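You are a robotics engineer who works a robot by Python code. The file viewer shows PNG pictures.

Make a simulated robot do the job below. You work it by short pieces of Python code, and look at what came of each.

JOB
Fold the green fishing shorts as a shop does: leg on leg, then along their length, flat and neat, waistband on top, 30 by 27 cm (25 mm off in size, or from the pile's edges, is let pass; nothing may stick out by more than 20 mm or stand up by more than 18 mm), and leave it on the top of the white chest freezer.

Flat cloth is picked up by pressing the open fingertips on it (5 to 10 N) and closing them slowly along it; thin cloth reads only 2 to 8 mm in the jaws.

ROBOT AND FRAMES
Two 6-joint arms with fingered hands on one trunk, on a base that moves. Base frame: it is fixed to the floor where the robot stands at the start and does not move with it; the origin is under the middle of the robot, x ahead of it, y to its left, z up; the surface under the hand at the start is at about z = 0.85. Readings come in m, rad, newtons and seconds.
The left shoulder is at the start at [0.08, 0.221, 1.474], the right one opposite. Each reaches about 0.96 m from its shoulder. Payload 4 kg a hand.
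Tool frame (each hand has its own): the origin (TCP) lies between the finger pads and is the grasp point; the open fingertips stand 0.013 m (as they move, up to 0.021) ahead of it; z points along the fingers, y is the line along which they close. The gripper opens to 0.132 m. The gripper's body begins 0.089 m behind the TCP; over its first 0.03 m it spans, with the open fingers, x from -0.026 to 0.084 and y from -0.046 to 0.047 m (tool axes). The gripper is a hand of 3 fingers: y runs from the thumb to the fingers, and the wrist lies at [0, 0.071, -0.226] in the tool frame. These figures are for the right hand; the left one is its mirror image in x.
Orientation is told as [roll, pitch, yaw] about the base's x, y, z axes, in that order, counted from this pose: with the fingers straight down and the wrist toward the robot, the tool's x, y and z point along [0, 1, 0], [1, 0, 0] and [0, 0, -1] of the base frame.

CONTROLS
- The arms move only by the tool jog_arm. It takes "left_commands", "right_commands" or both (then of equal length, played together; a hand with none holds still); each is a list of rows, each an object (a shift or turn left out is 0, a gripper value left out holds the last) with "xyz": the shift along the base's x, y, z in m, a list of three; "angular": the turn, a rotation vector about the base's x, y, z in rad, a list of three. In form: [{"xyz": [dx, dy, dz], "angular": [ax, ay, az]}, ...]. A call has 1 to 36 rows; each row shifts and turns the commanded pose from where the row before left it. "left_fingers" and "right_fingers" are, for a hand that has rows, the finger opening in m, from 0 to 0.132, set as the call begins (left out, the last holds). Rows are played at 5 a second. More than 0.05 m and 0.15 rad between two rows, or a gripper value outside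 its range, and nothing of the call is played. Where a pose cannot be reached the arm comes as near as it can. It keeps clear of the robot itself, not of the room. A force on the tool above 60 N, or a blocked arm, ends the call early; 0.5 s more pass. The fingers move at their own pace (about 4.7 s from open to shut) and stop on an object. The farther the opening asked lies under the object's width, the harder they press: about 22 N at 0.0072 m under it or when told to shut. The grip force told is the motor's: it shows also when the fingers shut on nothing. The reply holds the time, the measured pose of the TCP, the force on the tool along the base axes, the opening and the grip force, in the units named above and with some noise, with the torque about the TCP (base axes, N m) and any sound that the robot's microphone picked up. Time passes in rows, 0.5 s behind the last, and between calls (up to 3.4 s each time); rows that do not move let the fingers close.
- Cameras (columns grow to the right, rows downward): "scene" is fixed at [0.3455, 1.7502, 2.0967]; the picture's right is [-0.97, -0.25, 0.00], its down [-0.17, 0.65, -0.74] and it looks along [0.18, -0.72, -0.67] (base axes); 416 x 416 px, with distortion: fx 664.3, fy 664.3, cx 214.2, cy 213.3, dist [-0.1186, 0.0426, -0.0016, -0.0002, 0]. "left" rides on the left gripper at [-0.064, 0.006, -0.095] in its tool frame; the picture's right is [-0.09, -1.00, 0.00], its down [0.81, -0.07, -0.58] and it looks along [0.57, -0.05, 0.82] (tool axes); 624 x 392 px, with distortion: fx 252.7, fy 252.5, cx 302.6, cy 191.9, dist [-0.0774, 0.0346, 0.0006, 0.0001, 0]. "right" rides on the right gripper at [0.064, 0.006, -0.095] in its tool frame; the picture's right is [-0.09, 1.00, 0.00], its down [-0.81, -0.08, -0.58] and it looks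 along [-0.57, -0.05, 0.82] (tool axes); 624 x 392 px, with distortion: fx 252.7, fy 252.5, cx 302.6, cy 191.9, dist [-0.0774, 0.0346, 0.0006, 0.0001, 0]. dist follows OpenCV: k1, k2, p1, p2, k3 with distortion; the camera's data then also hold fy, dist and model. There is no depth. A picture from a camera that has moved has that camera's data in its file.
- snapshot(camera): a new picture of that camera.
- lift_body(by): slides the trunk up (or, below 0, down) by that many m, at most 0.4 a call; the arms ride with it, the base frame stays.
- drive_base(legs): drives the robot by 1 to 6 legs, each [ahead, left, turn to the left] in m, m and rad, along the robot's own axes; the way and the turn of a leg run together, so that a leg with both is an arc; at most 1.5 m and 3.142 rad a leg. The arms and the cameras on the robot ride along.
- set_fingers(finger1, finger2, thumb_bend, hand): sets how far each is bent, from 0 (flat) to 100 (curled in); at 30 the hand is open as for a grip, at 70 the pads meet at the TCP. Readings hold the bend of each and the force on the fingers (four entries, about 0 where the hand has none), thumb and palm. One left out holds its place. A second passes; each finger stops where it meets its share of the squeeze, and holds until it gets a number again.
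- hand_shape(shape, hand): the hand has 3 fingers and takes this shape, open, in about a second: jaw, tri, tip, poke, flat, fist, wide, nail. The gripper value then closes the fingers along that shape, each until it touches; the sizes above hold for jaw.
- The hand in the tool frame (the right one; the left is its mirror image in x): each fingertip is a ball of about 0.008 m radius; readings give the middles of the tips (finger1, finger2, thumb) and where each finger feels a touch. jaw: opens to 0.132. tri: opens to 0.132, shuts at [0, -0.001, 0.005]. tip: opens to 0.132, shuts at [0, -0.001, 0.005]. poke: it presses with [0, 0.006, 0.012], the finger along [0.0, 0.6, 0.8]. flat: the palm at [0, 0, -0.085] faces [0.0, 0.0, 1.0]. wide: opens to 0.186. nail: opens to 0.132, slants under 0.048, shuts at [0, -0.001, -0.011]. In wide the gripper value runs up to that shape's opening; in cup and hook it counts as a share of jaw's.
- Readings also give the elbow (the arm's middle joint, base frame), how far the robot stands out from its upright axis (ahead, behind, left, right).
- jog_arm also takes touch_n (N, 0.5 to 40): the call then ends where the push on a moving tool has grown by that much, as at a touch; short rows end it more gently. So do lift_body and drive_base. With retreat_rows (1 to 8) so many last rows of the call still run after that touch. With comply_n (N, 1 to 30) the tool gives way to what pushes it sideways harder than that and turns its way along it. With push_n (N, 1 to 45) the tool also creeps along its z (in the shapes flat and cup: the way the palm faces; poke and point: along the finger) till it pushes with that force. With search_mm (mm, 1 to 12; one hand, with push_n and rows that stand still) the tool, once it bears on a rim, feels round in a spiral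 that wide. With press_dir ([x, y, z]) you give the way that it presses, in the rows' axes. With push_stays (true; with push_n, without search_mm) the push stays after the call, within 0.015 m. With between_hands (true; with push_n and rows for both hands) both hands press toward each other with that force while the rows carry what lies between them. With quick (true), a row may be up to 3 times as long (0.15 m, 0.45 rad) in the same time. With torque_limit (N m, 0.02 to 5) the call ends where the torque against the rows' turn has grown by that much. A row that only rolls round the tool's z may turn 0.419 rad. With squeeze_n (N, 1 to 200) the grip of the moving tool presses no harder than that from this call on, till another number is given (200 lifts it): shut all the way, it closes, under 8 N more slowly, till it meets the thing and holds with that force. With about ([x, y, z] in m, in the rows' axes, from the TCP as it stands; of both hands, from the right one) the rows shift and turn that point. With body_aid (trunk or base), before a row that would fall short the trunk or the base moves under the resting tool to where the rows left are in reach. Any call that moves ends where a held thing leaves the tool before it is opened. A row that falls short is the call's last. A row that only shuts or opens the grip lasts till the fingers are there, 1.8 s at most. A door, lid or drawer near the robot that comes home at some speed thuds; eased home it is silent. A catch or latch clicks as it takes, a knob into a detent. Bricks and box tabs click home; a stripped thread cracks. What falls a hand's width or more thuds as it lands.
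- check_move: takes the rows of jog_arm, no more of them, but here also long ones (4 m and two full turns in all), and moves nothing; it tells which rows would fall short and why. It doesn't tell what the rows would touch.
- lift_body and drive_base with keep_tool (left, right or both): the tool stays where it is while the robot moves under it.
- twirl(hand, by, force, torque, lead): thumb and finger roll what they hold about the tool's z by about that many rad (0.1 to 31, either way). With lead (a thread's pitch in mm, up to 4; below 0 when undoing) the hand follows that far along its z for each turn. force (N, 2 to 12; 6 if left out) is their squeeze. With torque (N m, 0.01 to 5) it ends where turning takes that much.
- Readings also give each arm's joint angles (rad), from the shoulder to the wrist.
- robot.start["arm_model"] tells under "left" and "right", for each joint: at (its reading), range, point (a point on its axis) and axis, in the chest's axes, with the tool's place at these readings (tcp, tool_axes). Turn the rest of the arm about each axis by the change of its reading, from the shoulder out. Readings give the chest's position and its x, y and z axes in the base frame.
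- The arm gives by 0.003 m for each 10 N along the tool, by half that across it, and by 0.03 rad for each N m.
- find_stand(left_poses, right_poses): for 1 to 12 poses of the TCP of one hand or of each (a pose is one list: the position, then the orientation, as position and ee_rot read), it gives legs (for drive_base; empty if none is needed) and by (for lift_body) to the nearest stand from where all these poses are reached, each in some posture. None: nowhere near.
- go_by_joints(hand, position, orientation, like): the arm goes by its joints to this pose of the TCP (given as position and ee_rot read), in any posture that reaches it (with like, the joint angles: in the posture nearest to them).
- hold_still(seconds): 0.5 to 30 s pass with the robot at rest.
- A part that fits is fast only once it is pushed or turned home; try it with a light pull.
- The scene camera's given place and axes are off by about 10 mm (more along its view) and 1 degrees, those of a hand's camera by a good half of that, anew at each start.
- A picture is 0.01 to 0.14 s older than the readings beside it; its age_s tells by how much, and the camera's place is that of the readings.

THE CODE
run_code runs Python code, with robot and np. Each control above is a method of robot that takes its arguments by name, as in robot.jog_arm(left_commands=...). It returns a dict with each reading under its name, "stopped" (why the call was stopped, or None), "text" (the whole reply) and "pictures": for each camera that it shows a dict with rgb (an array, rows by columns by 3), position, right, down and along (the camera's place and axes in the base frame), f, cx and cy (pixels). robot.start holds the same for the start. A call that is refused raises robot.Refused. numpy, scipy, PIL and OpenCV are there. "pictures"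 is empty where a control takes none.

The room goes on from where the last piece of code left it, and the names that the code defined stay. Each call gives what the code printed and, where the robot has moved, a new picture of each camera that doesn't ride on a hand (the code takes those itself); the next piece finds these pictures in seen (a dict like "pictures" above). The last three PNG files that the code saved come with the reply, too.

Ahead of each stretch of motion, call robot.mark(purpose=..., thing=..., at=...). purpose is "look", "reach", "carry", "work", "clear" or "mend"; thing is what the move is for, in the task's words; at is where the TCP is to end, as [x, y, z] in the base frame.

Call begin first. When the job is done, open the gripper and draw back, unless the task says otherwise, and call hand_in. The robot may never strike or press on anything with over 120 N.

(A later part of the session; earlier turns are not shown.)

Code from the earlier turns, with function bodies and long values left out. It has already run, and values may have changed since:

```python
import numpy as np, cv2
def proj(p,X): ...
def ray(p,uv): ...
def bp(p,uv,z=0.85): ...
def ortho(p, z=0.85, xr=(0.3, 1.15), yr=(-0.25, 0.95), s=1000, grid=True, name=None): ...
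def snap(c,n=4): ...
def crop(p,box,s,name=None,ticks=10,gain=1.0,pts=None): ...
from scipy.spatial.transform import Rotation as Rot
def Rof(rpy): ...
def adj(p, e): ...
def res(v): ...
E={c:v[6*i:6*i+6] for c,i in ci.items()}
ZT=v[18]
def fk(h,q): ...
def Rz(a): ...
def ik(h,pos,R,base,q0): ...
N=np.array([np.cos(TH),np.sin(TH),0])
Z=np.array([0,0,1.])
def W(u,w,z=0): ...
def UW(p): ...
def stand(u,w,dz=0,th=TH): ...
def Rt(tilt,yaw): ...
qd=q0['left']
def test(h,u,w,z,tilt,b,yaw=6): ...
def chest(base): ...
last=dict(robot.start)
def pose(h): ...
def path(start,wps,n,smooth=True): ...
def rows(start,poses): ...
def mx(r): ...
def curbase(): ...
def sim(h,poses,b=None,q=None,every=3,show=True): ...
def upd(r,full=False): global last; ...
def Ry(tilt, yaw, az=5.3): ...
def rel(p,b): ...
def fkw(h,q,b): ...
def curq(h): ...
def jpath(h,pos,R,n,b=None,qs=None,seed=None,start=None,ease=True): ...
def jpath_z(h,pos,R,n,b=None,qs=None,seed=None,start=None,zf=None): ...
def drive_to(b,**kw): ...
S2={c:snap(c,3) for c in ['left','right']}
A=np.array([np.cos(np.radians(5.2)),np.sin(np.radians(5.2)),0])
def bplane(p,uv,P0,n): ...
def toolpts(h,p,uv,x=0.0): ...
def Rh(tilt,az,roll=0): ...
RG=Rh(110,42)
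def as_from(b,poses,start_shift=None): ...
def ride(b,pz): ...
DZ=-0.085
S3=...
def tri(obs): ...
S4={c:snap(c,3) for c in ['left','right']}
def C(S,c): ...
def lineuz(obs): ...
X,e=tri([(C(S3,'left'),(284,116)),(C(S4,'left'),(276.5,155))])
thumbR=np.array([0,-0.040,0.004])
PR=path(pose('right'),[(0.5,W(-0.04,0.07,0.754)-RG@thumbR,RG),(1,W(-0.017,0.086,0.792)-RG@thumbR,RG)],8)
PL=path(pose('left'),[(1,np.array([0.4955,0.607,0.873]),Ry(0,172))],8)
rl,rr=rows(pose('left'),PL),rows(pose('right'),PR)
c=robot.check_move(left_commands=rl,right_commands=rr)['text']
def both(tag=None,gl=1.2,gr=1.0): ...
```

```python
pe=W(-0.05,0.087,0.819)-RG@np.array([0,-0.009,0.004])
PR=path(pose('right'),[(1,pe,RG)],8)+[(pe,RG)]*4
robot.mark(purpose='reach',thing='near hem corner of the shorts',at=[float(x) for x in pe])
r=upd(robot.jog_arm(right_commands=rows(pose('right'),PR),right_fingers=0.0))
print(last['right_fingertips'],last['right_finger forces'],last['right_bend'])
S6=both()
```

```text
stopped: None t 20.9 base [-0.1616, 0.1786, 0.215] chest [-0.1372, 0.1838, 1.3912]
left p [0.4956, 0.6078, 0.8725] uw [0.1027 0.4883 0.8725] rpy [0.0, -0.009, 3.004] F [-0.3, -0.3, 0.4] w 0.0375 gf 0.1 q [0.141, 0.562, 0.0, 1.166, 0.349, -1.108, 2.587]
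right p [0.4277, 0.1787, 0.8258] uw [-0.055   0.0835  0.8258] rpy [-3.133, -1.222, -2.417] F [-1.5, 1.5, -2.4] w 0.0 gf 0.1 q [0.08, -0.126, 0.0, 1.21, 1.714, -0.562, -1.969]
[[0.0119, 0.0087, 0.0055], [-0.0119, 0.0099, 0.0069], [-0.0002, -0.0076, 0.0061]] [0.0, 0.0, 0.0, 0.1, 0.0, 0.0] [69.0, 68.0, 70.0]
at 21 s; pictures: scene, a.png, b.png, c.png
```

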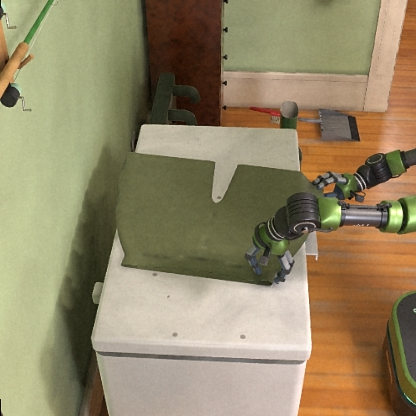

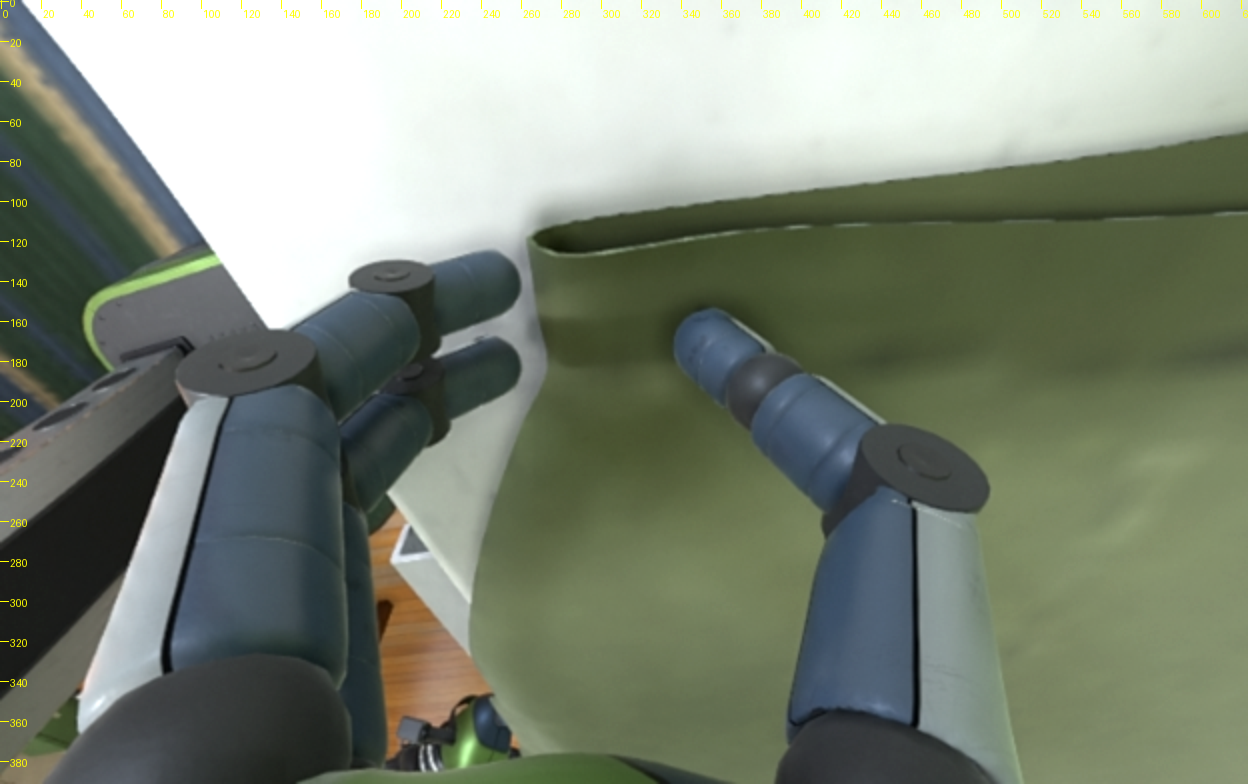

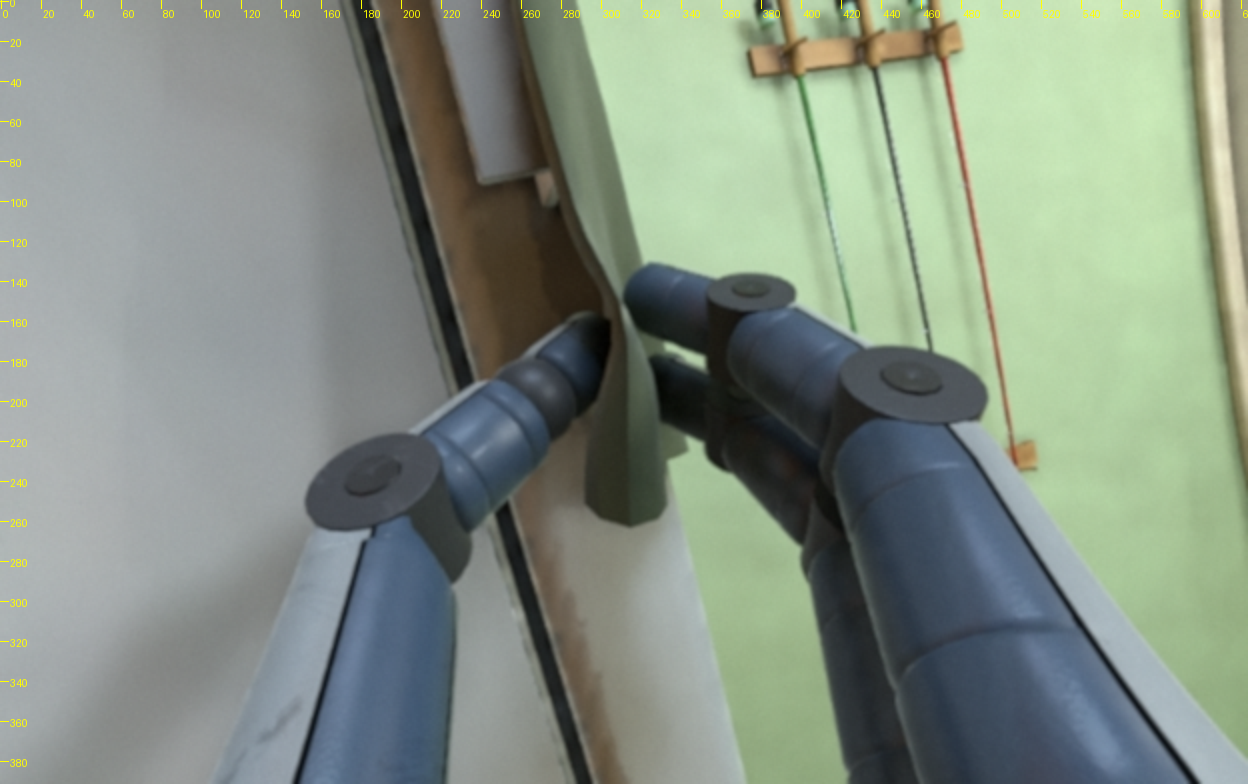

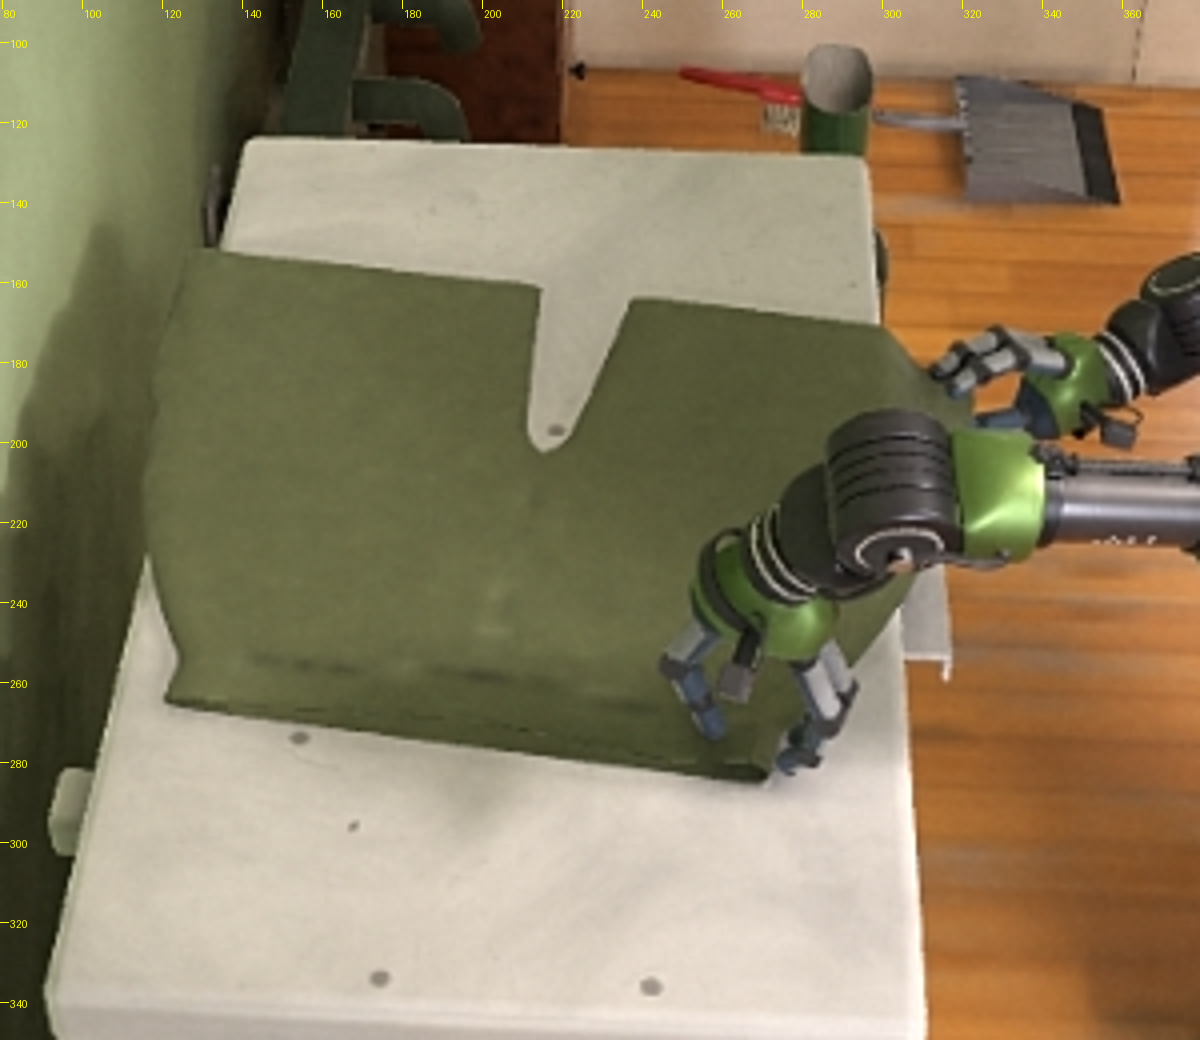

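```python
robot.mark(purpose='reach',thing='near waist corner of the shorts',at=[0.4955,0.607,0.862])
r=upd(robot.jog_arm(left_commands=[{'xyz':[0,0,-0.004]},{'xyz':[0,0,-0.003]},{'xyz':[0,0,-0.002]}]+[{}]*4,push_n=6))
print(last['left_fingertips'],last['left_finger forces'],last['right_finger forces'],last['right_fingertips'])
S7=both()
```

```text
stopped: None t 22.8 base [-0.1616, 0.1786, 0.215] chest [-0.1387, 0.1833, 1.3912]
left p [0.4966, 0.6077, 0.8659] uw [0.1037 0.488  0.8659] rpy [0.0, 0.005, 3.002] F [-2.2, 0.3, 7.4] w 0.0363 gf 0.1 q [0.143, 0.559, 0.0, 1.147, 0.361, -1.077, 2.573]
right p [0.4274, 0.1787, 0.8262] uw [-0.0553  0.0835  0.8262] rpy [-3.131, -1.22, -2.419] F [-1.7, 2.1, -2.1] w 0.0 gf 21.3 q [0.08, -0.122, 0.0, 1.208, 1.716, -0.56, -1.97]
[[-0.0125, 0.0264, 0.0045], [0.0123, 0.0264, 0.0055], [0.0002, -0.0271, 0.0046]] [0.0, 0.0, 0.0, 0.0, 0.0, 0.0] [0.1, 0.0, 0.0, 0.0, 0.1, 0.1] [[0.0119, 0.0061, 0.0059], [-0.012, 0.0077, 0.0074], [-0.0003, -0.0062, 0.0049]]
at 23 s; pictures: scene, a.png, b.png, c.png
```

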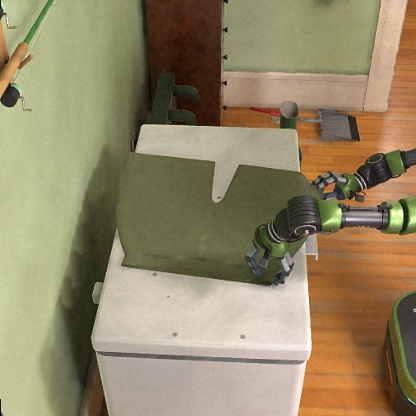

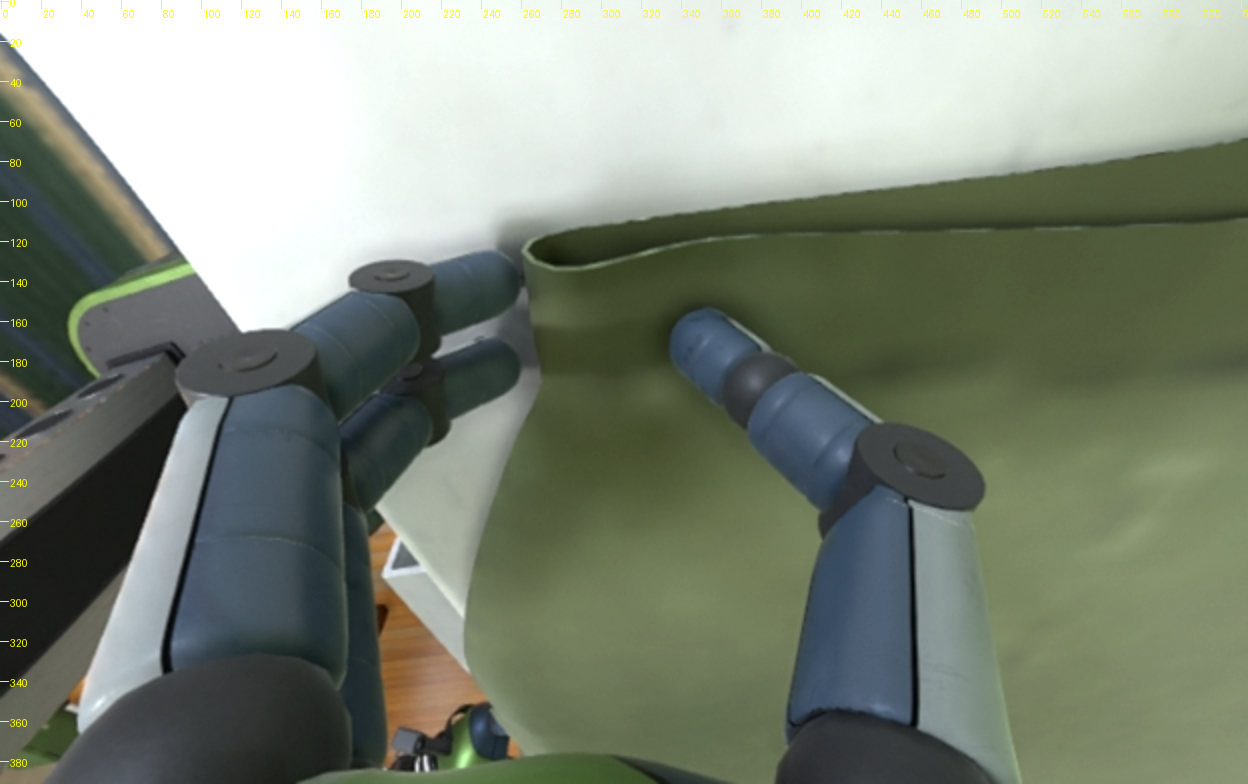

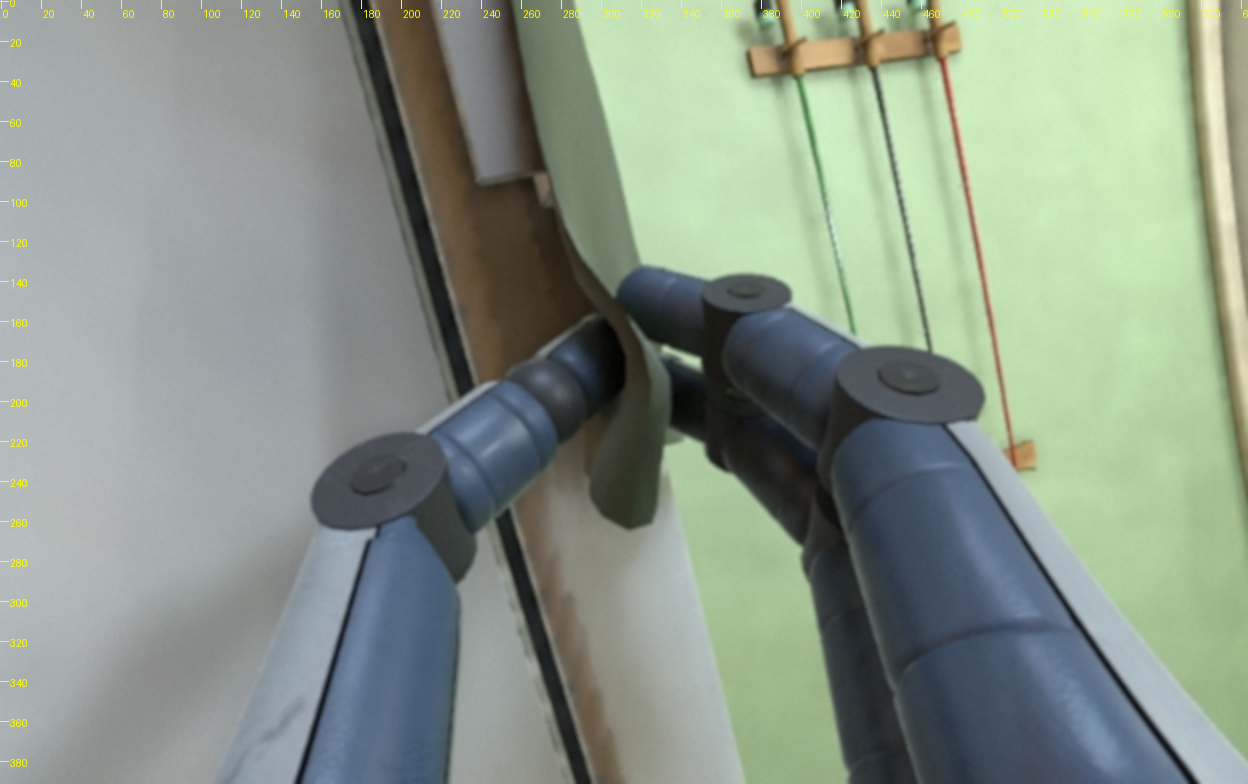

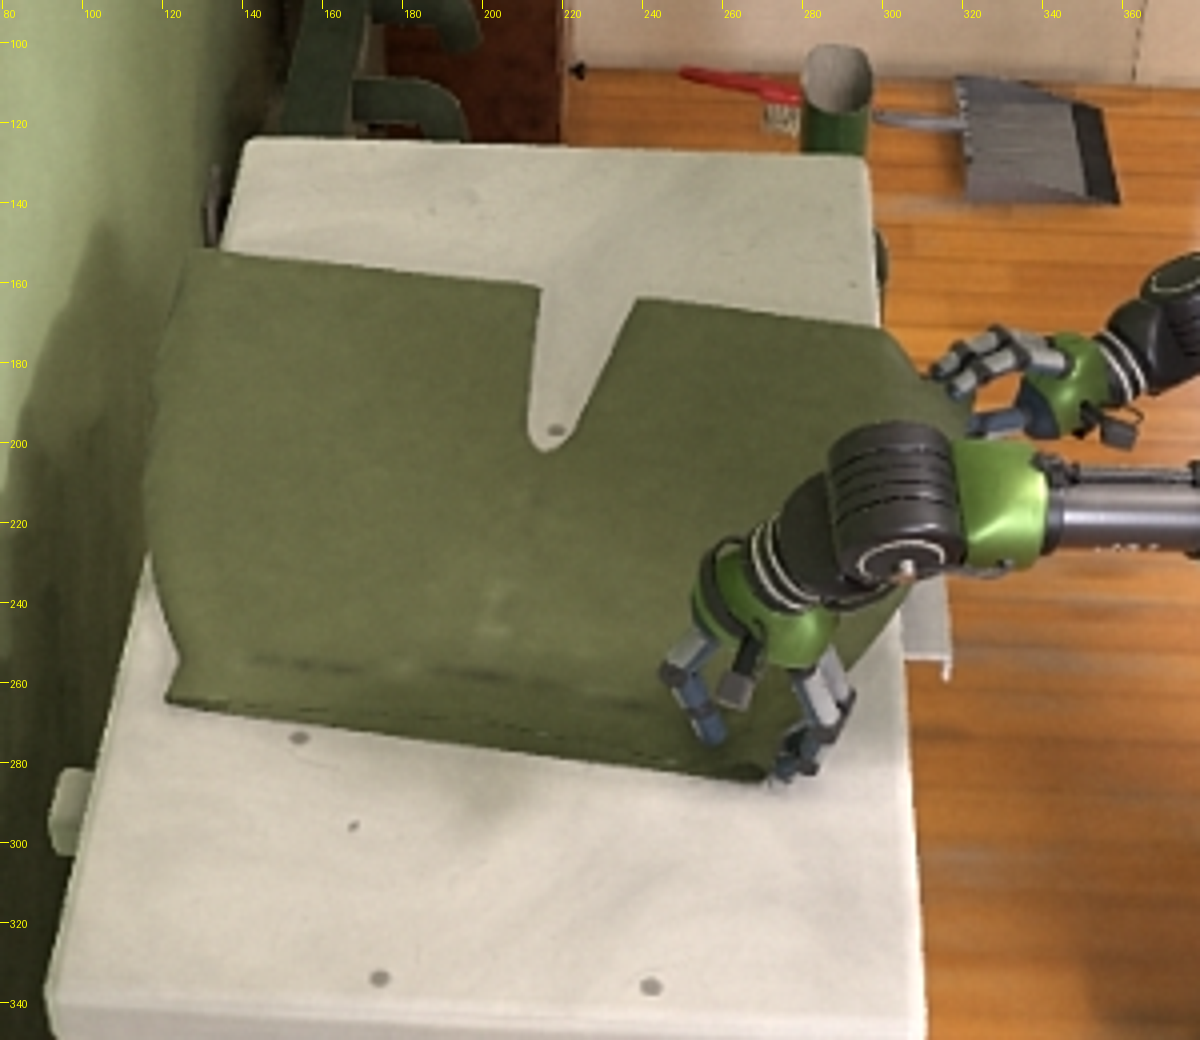

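```python
ax=np.array([np.sin(np.radians(-8)),-np.cos(np.radians(-8)),0])*np.radians(4.0)
r=upd(robot.jog_arm(left_commands=[{'xyz':[0,0,-0.0019],'angular':[float(x) for x in ax]}]+[{}]*10,push_n=6,left_fingers=0.0))
print(last['left_fingertips'],last['left_finger forces'],last['left_bend'])
S8=both()
```

```text
stopped: None t 25.2 base [-0.1616, 0.1786, 0.215] chest [-0.1375, 0.1832, 1.3912]
left p [0.4973, 0.6073, 0.8642] uw [0.1043 0.4874 0.8642] rpy [-0.002, 0.072, 3.0] F [1.2, -1.8, 4.7] w 0.0054 gf 22.2 q [0.155, 0.517, 0.0, 1.197, 0.41, -1.033, 2.539]
right p [0.428, 0.1785, 0.8259] uw [-0.0548  0.0832  0.8259] rpy [-3.133, -1.222, -2.417] F [-1.6, 2.3, -2.4] w 0.0 gf 21.9 q [0.08, -0.124, 0.0, 1.208, 1.714, -0.56, -1.969]
[[-0.0119, -0.0002, 0.0032], [0.0118, 0.0018, 0.0046], [-0.0002, -0.0168, 0.0024]] [0.0, 0.1, 0.0, 0.0, 0.1, 0.0] [73.0, 72.0, 64.0]
at 25 s; pictures: scene, a.png, b.png, c.png
```

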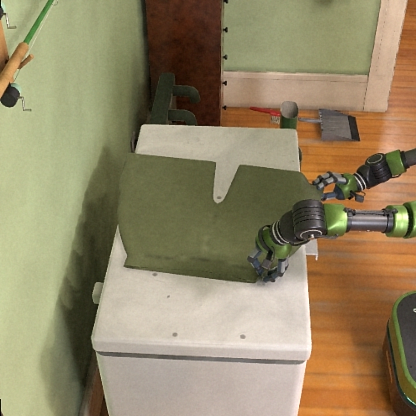

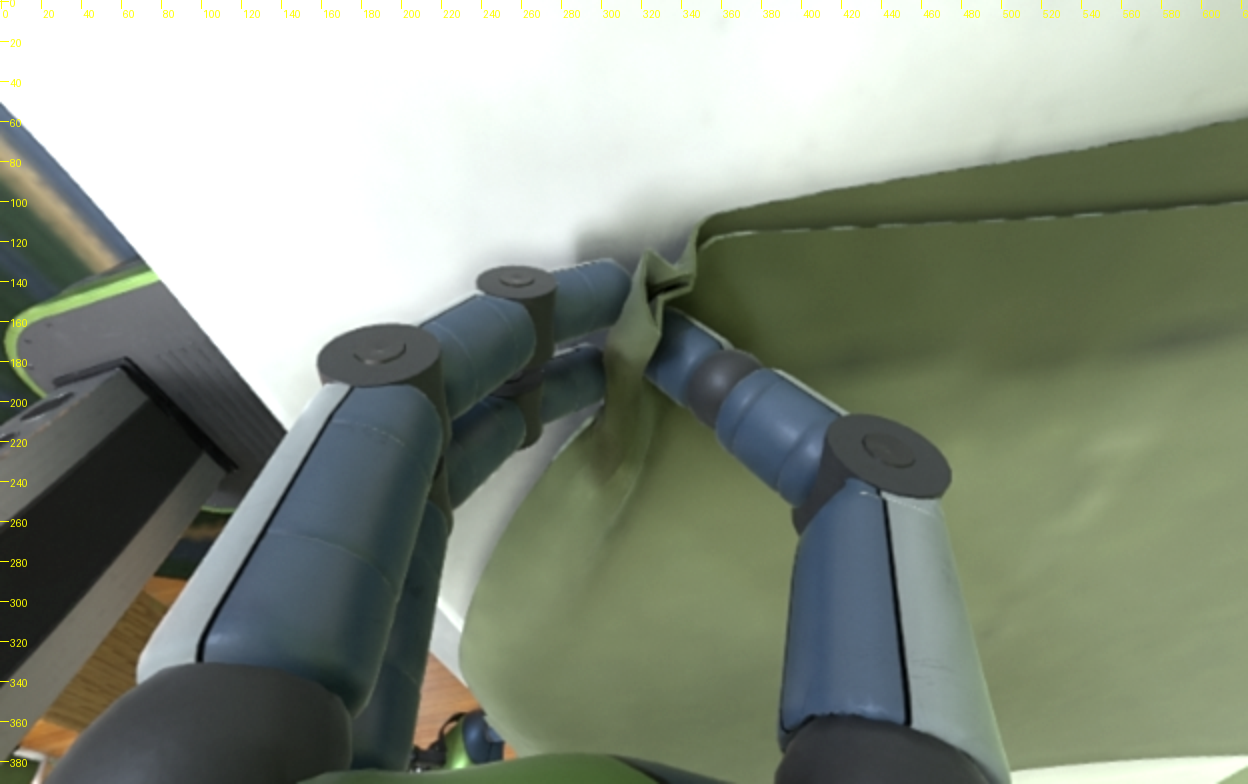

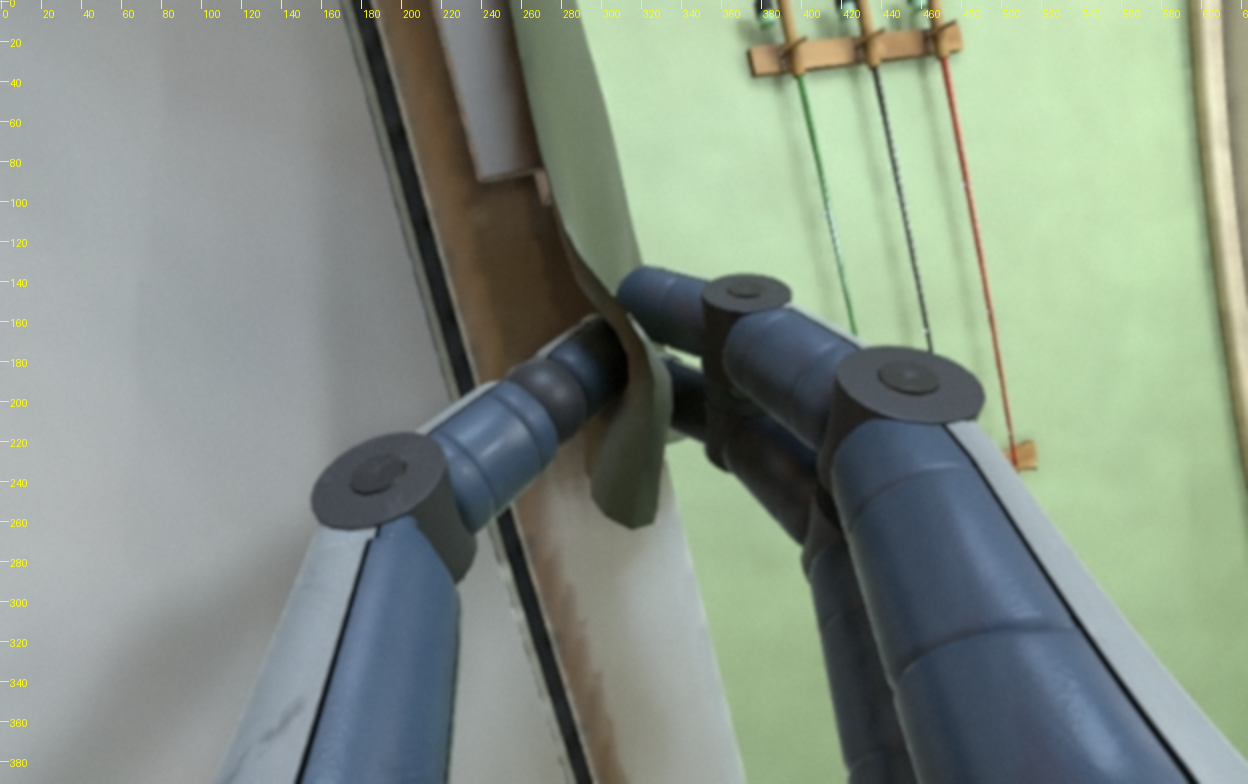

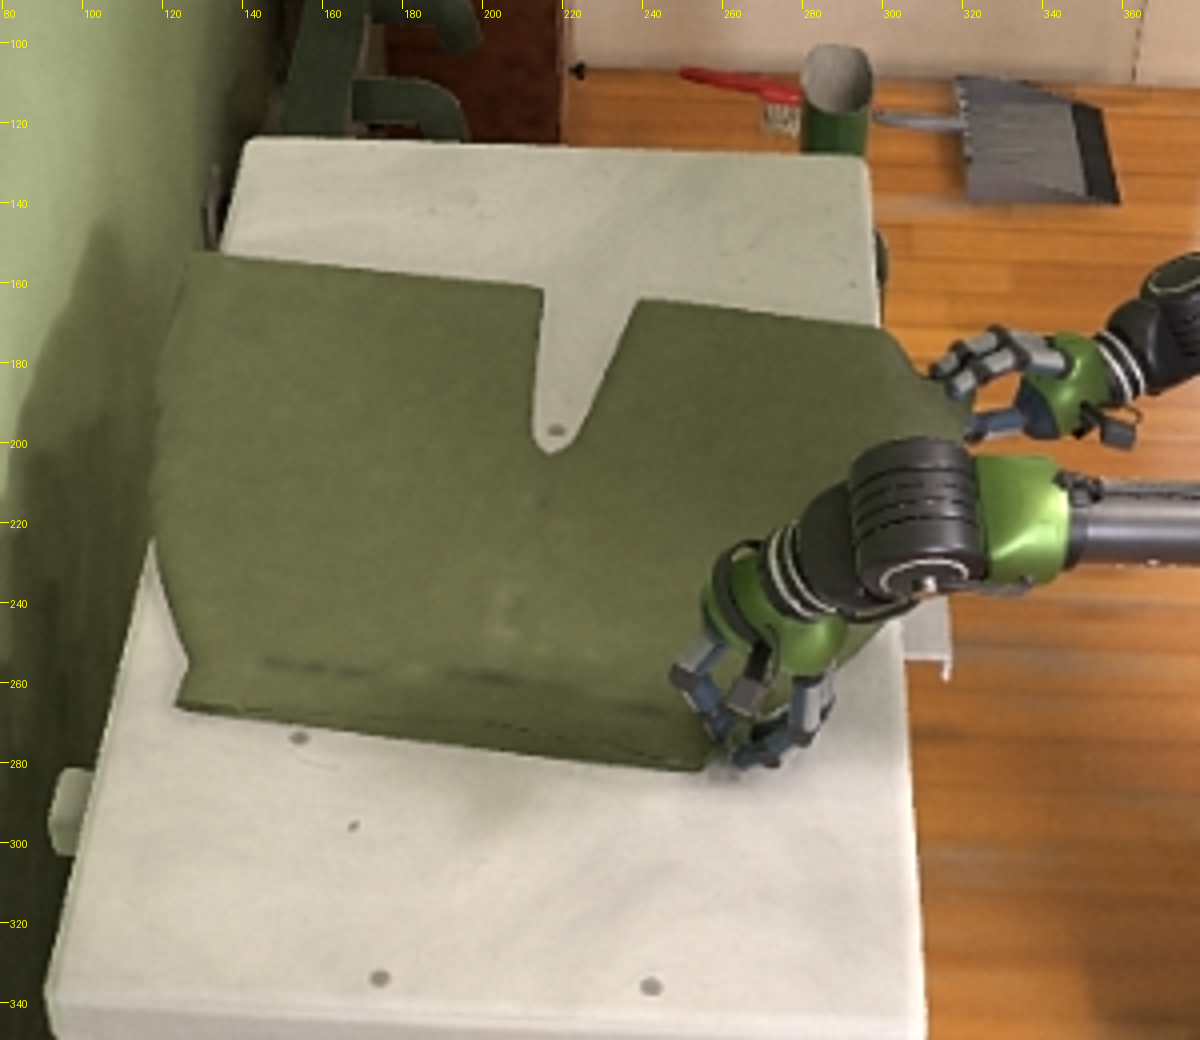

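```python
pL,RL=pose('left'); pR,RR=pose('right')
d=0.14
PL=path(pose('left'),[(0.15,pL-A*0.008+Z*0.010,Ry(6,172)),(1,pL-A*d+Z*0.016,Ry(20,172))],18)
PR=path(pose('right'),[(0.15,pR-A*0.016+Z*0.025,Rh(103,40)),(1,pR-A*(d+0.010)+Z*0.048,Rh(82,28))],18)
rl,rr=rows(pose('left'),PL),rows(pose('right'),PR); print(mx(rl),mx(rr))
sim('right',PR,every=4); sim('left',PL,every=6)
c=robot.check_move(left_commands=rl,right_commands=rr)['text']; print(c)
if 'every row' in c:
    robot.mark(purpose='work',thing='shorts: draw the far leg onto the lid',at=[float(x) for x in PR[-1][0]])
    r=upd(robot.jog_arm(left_commands=rl,right_commands=rr))
    S9=both(); ortho(C(S9,'scene'),z=ZT+.004,xr=(0.2,1.1),yr=(-0.1,0.9),s=1200,name='c.png')
```

```text
(np.float64(0.013118615612749608), np.float64(0.01597033302478484)) (np.float64(0.012464352094636519), np.float64(0.04695067396466078))
right 0 [-0.06   0.084  0.837] q [ 0.07 -0.18  1.33  1.52 -0.53 -1.76] err 0.000 marg 0.98 elb [-0.56 -0.01  1.01] wr [-0.27 -0.03  0.84]
right 4 [-0.087  0.087  0.857] q [ 0.02 -0.32  1.62  0.98 -0.49 -1.17] err 0.000 marg 0.83 elb [-0.61 -0.01  1.02] wr [-0.3  -0.02  0.89]
right 8 [-0.117  0.091  0.866] q [-0.06 -0.43  1.78  0.6  -0.5  -0.74] err 0.000 marg 0.73 elb [-0.65 -0.02  1.03] wr [-0.33  0.    0.92]
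right 12 [-0.153  0.095  0.872] q [-0.18 -0.53  1.93  0.24 -0.55 -0.31] err 0.000 marg 0.62 elb [-0.69 -0.04  1.05] wr [-0.36  0.02  0.95]
right 16 [-0.193  0.1    0.874] q [-0.36 -0.62  2.04 -0.09 -0.65  0.12] err 0.000 marg 0.53 elb [-0.71 -0.08  1.07] wr [-0.4   0.04  0.97]
right 17 [-0.204  0.102  0.874] q [-0.42 -0.65  2.06 -0.16 -0.68  0.23] err 0.000 marg 0.50 elb [-0.71 -0.09  1.07] wr [-0.41  0.04  0.98]
left 0 [0.102 0.488 0.869] q [ 0.16  0.5   1.24  0.41 -1.04  2.54] err 0.000 marg 0.46 elb [-0.32  0.46  1.07] wr [0.02 0.52 1.09]
left 6 [0.074 0.491 0.877] q [ 0.18  0.36  1.45  0.44 -1.03  2.52] err 0.000 marg 0.48 elb [-0.37  0.46  1.05] wr [-0.03  0.52  1.09]
left 12 [0.024 0.497 0.88 ] q [ 0.22  0.18  1.67  0.51 -1.01  2.46] err 0.000 marg 0.55 elb [-0.43  0.45  1.03] wr [-0.1   0.53  1.08]
left 17 [-0.035  0.505  0.88 ] q [ 0.29 -0.    1.86  0.62 -0.98  2.35] err 0.000 marg 0.65 elb [-0.5   0.44  1.01] wr [-0.17  0.54  1.07]
every row is in reach
left fingertips at the last pose, as now bent (base frame): [[0.359, 0.607, 0.875], [0.354, 0.583, 0.872], [0.373, 0.593, 0.881]]
right fingertips at the last pose, as now bent (base frame): [[0.278, 0.179, 0.879], [0.289, 0.158, 0.881], [0.281, 0.167, 0.868]]
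stopped: None t 30.3 base [-0.1616, 0.1786, 0.215] chest [-0.139, 0.1832, 1.3912]
left p [0.3562, 0.5948, 0.8781] uw [-0.0363  0.5053  0.8781] rpy [-0.075, 0.332, 2.988] F [-0.1, -1.5, -0.6] w 0.0042 gf 21.9 q [0.293, -0.002, 0.0, 1.854, 0.62, -0.986, 2.353]
right p [0.2773, 0.165, 0.8748] uw [-0.2049  0.1021  0.8748] rpy [0.065, -1.43, 0.431] F [-0.5, 2.9, -3.3] w 0.0 gf 22.6 q [-0.408, -0.651, 0.0, 2.068, -0.136, -0.679, 0.206]
at 30 s; pictures: scene, a.png, b.png, c.png
```

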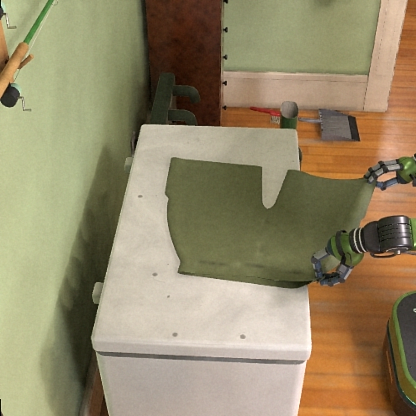

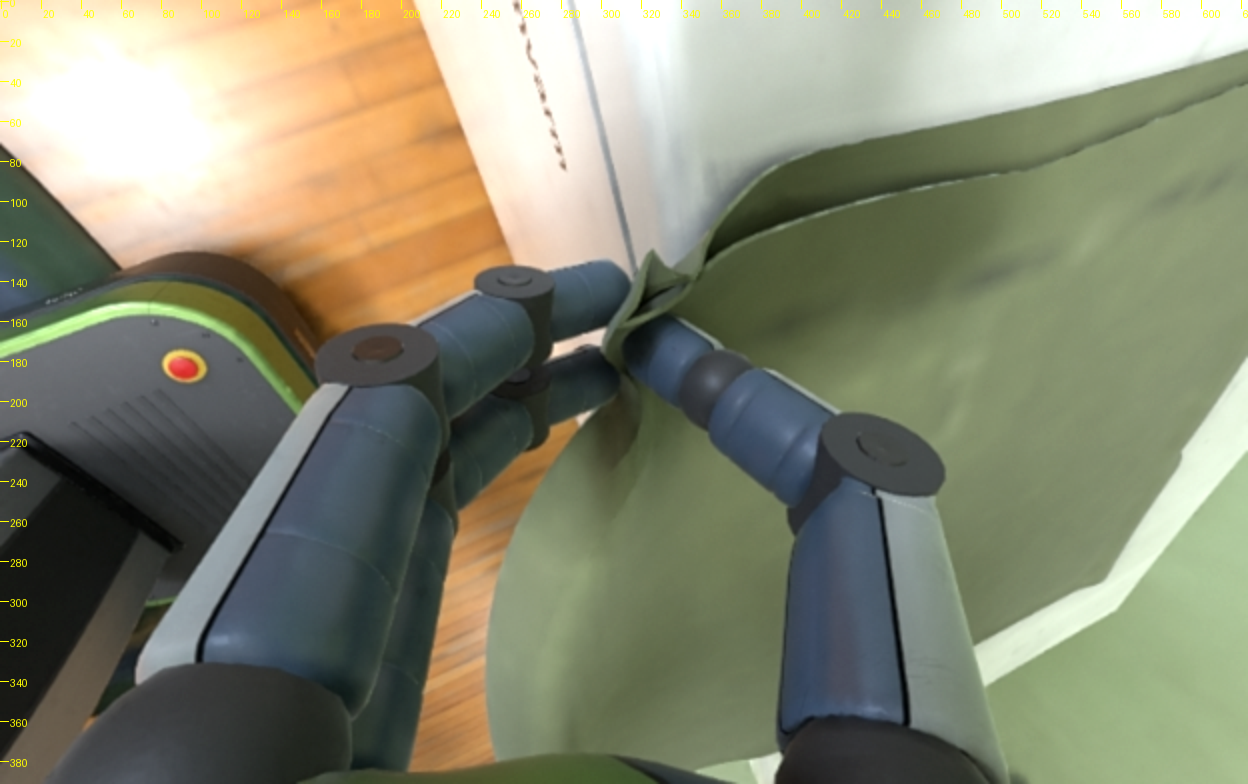

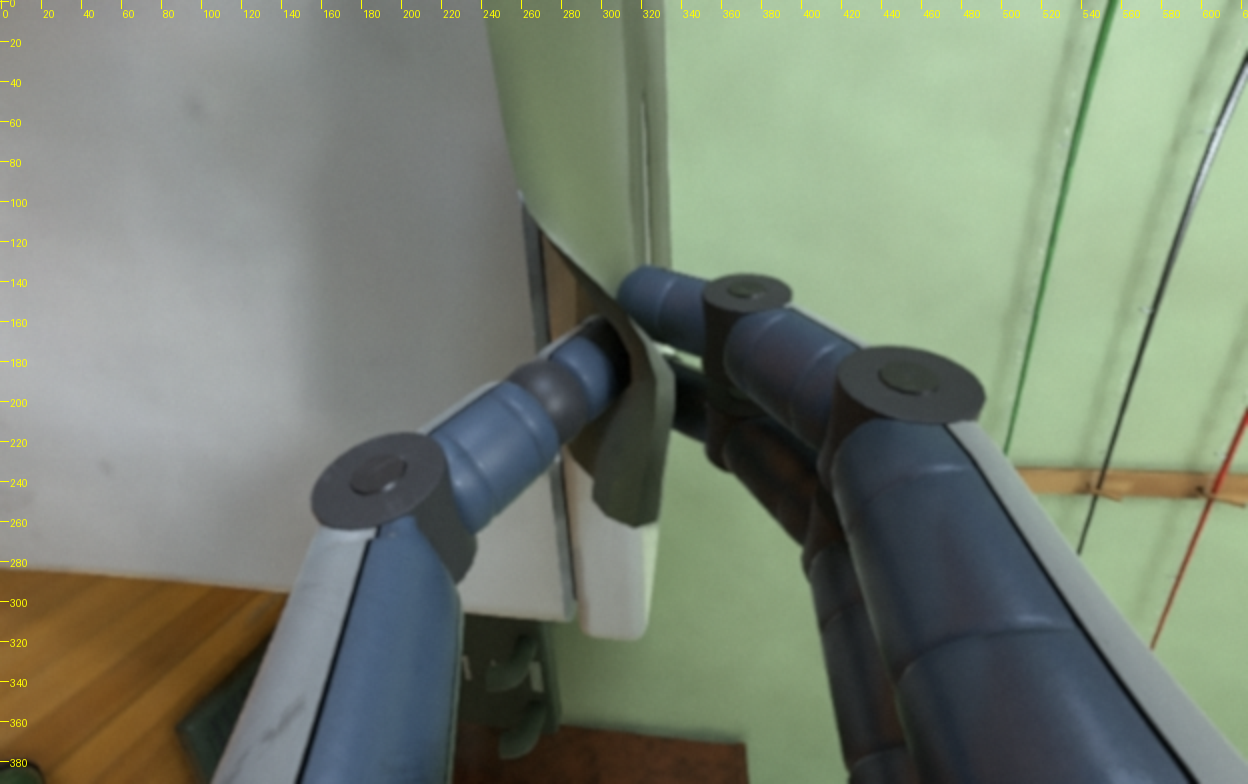

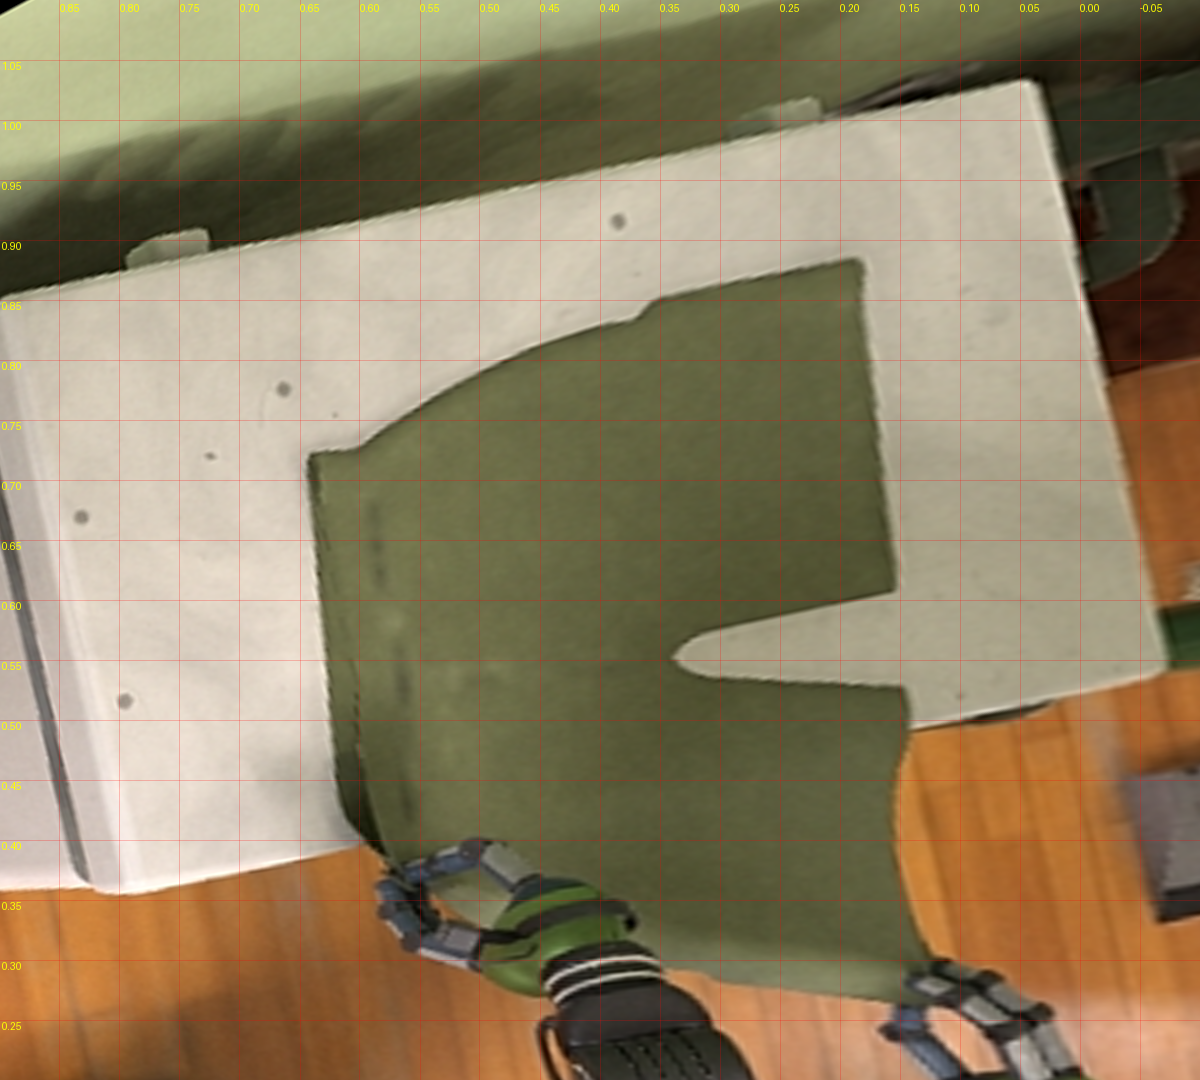

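```python
rc=C(S9,'right'); pR,RR=pose('right')
X=bplane(rc,[(318,262),(330,180)],pR,RR[:,1]); print('corner in tool',(X-pR)@RR)
sc=C(S9,'scene')
ang=np.radians(5.3); A=np.array([np.cos(ang),np.sin(ang),0]); Lv=np.array([-A[1],A[0],0])
O=np.array([0.573,0.1505,0])
def SL(p): p=np.asarray(p); d=p-O; return np.stack([d@A,d@Lv,p[...,2]],-1)
def PS(s,l,z): return O+A*s+Lv*l+Z*z
print(SL(np.array([[0.723,0.642,0],[0.885,0.183,0],[0.607,0.154,0],[0.552,0.34,0]])))
gR=np.array([0,0.001,0.006]); gL=np.array([0,-0.008,0.004])
pL,RL=pose('left'); print('pinch R',SL(pR+RR@gR),'L',SL(pL+RL@gL))
def arc(th,r):
    t=np.radians(th); k=np.interp(th,[0,45,90,105,135,165,180],[1,0.975,1.0,0.98,0.935,0.97,1.0])
    return -r*k*np.cos(t), r*k*np.sin(t)
for b in [stand(-0.63,0.205,-0.085),stand(-0.42,0.205,-0.085),stand(-0.37,0.205,-0.085)]:
    print('base',UW(np.array([b[0],b[1],0])))
    for th in (90,105,120,135,150,165,177):
        s,h=arc(th,0.283); okR=[]
        for tilt in range(0,90,5):
            R_=Rh(tilt,5)@Rot.from_euler('z',np.radians(np.interp(th,[90,180],[0,20]))).as_matrix()
            q,e,m,_=ik('right',PS(s,0.023,0.853+h)-R_@gR,R_,b,qd)
            if e<0.001 and m>0.05: okR.append(tilt)
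        s,h=arc(th,0.17); okL=[]
        for tilt in range(-45,45,5):
            R_=Ry(tilt,175); q,e,m,_=ik('left',PS(s,0.452,0.853+h)-R_@gL,R_,b,np.array([.1,.5,1.3,.3,-1.3,2.7]))
            if e<0.001 and m>0.05: okL.append(tilt)
        print(th,'R',okR[:1]+okR[-1:],'L',okL[:1]+okL[-1:])
```

```text
corner in tool [[ 0.0297  0.     -0.0692]
 [ 0.0714 -0.     -0.1109]]
[[ 0.1948  0.4755  0.    ]
 [ 0.3137  0.0035  0.    ]
 [ 0.0342  0.0003  0.    ]
 [-0.0034  0.1906  0.    ]]
pinch R [-0.2875  0.0441  0.8749] L [-0.1662  0.4606  0.8769]
base [-0.63   0.205  0.   ]
90 R [70, 85] L [-25, 40]
105 R [60, 85] L [-15, 40]
120 R [45, 85] L [-5, 40]
135 R [40, 85] L [5, 40]
150 R [60, 85] L [15, 40]
165 R [] L [35, 40]
177 R [] L []
base [-0.42   0.205  0.   ]
90 R [] L [-15, 40]
105 R [75, 85] L [-20, 40]
120 R [65, 85] L [-45, 40]
135 R [60, 85] L [-45, 40]
150 R [45, 85] L [-40, 40]
165 R [10, 85] L [-30, 40]
177 R [20, 85] L [-25, 40]
base [-0.37   0.205  0.   ]
90 R [] L [-10, 40]
105 R [] L [-15, 40]
120 R [70, 85] L [-25, 40]
135 R [60, 85] L [-45, 40]
150 R [50, 85] L [-45, 40]
165 R [35, 85] L [-40, 40]
177 R [10, 85] L [-35, 40]
at 30 s; pictures: none, as the robot has not moved
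```

```python
def poseR(th):
    s,h=arc(th,0.283); tilt=np.interp(th,[5,60,90,120,135,150,165,177],[82,80,77,70,62,50,35,18]); az=np.interp(th,[5,60,120],[25,14,5])
    R_=Rh(tilt,az)@Rot.from_euler('z',np.radians(np.interp(th,[90,180],[0,20]))).as_matrix()
    l=np.interp(th,[5,45],[0.044,0.024]); return PS(s,l,0.853+h)-R_@gR,R_
def poseL(th):
    s,h=arc(th,0.168); tilt=np.interp(th,[8,60,120,177],[20,18,0,-28]); R_=Ry(tilt,175)
    l=np.interp(th,[8,45],[0.4606,0.454]); return PS(s,l,0.853+h)-R_@gL,R_
n=30; fr=np.arange(1,n+1)/n; fr=0.7*fr+0.3*(3*fr**2-2*fr**3)
PR=[poseR(4.5+(120-4.5)*f) for f in fr]; PL=[poseL(8.2+(120-8.2)*f) for f in fr]
print('span',[round(float(np.linalg.norm(a[0]+a[1]@gR-b_[0]-b_[1]@gL)),3) for a,b_ in zip(PR,PL)][::3])
rl,rr=rows(pose('left'),PL),rows(pose('right'),PR); print(mx(rl),mx(rr),rl[0],rr[0])
c=robot.check_move(left_commands=rl,right_commands=rr)['text']; print(c)
if 'every row' in c:
    robot.mark(purpose='work',thing='shorts: fold leg on leg',at=[float(x) for x in poseR(177)[0]])
    r=upd(robot.jog_arm(left_commands=rl,right_commands=rr))
    S10=both()
```

```text
span [0.433, 0.436, 0.439, 0.443, 0.445, 0.445, 0.445, 0.445, 0.445, 0.444]
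(np.float64(0.012515292589559603), np.float64(0.053489549975382904)) (np.float64(0.021565508066086005), np.float64(0.06769860621180479)) {'xyz': [0.0021876033975691267, -0.0007175113444504166, 0.007610671863063856], 'angular': [-0.010913423457792027, -0.0079762796529724, 0.05175333909901349]} {'xyz': [0.007844202558313751, -0.00018586711239459985, 0.013905677697242269], 'angular': [-0.008424049551116902, -0.0035356188251152746, -0.06707932670879183]}
every row is in reach
left fingertips at the last pose, as now bent (base frame): [[0.603, 0.623, 0.993], [0.602, 0.599, 0.993], [0.617, 0.61, 0.995]]
right fingertips at the last pose, as now bent (base frame): [[0.707, 0.199, 1.093], [0.709, 0.175, 1.093], [0.703, 0.187, 1.082]]
stopped: None t 36.9 base [-0.1616, 0.1786, 0.215] chest [-0.135, 0.1846, 1.3911]
left p [0.5993, 0.6088, 0.9895] uw [0.2042 0.4672 0.9895] rpy [0.009, -0.016, 3.058] F [0.6, -4.3, 0.0] w 0.0042 gf 21.8 q [0.086, 0.953, 0.0, 0.805, 0.278, -1.11, 2.716]
right p [0.6986, 0.1882, 1.0885] uw [0.2117 0.0351 1.0885] rpy [0.298, -1.204, -0.234] F [-1.9, 5.1, -4.6] w 0.0 gf 22.1 q [-0.112, 0.592, 0.0, 1.517, -0.052, -1.562, 0.297]
at 38 s; pictures: scene, a.png, b.png, c.png
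```

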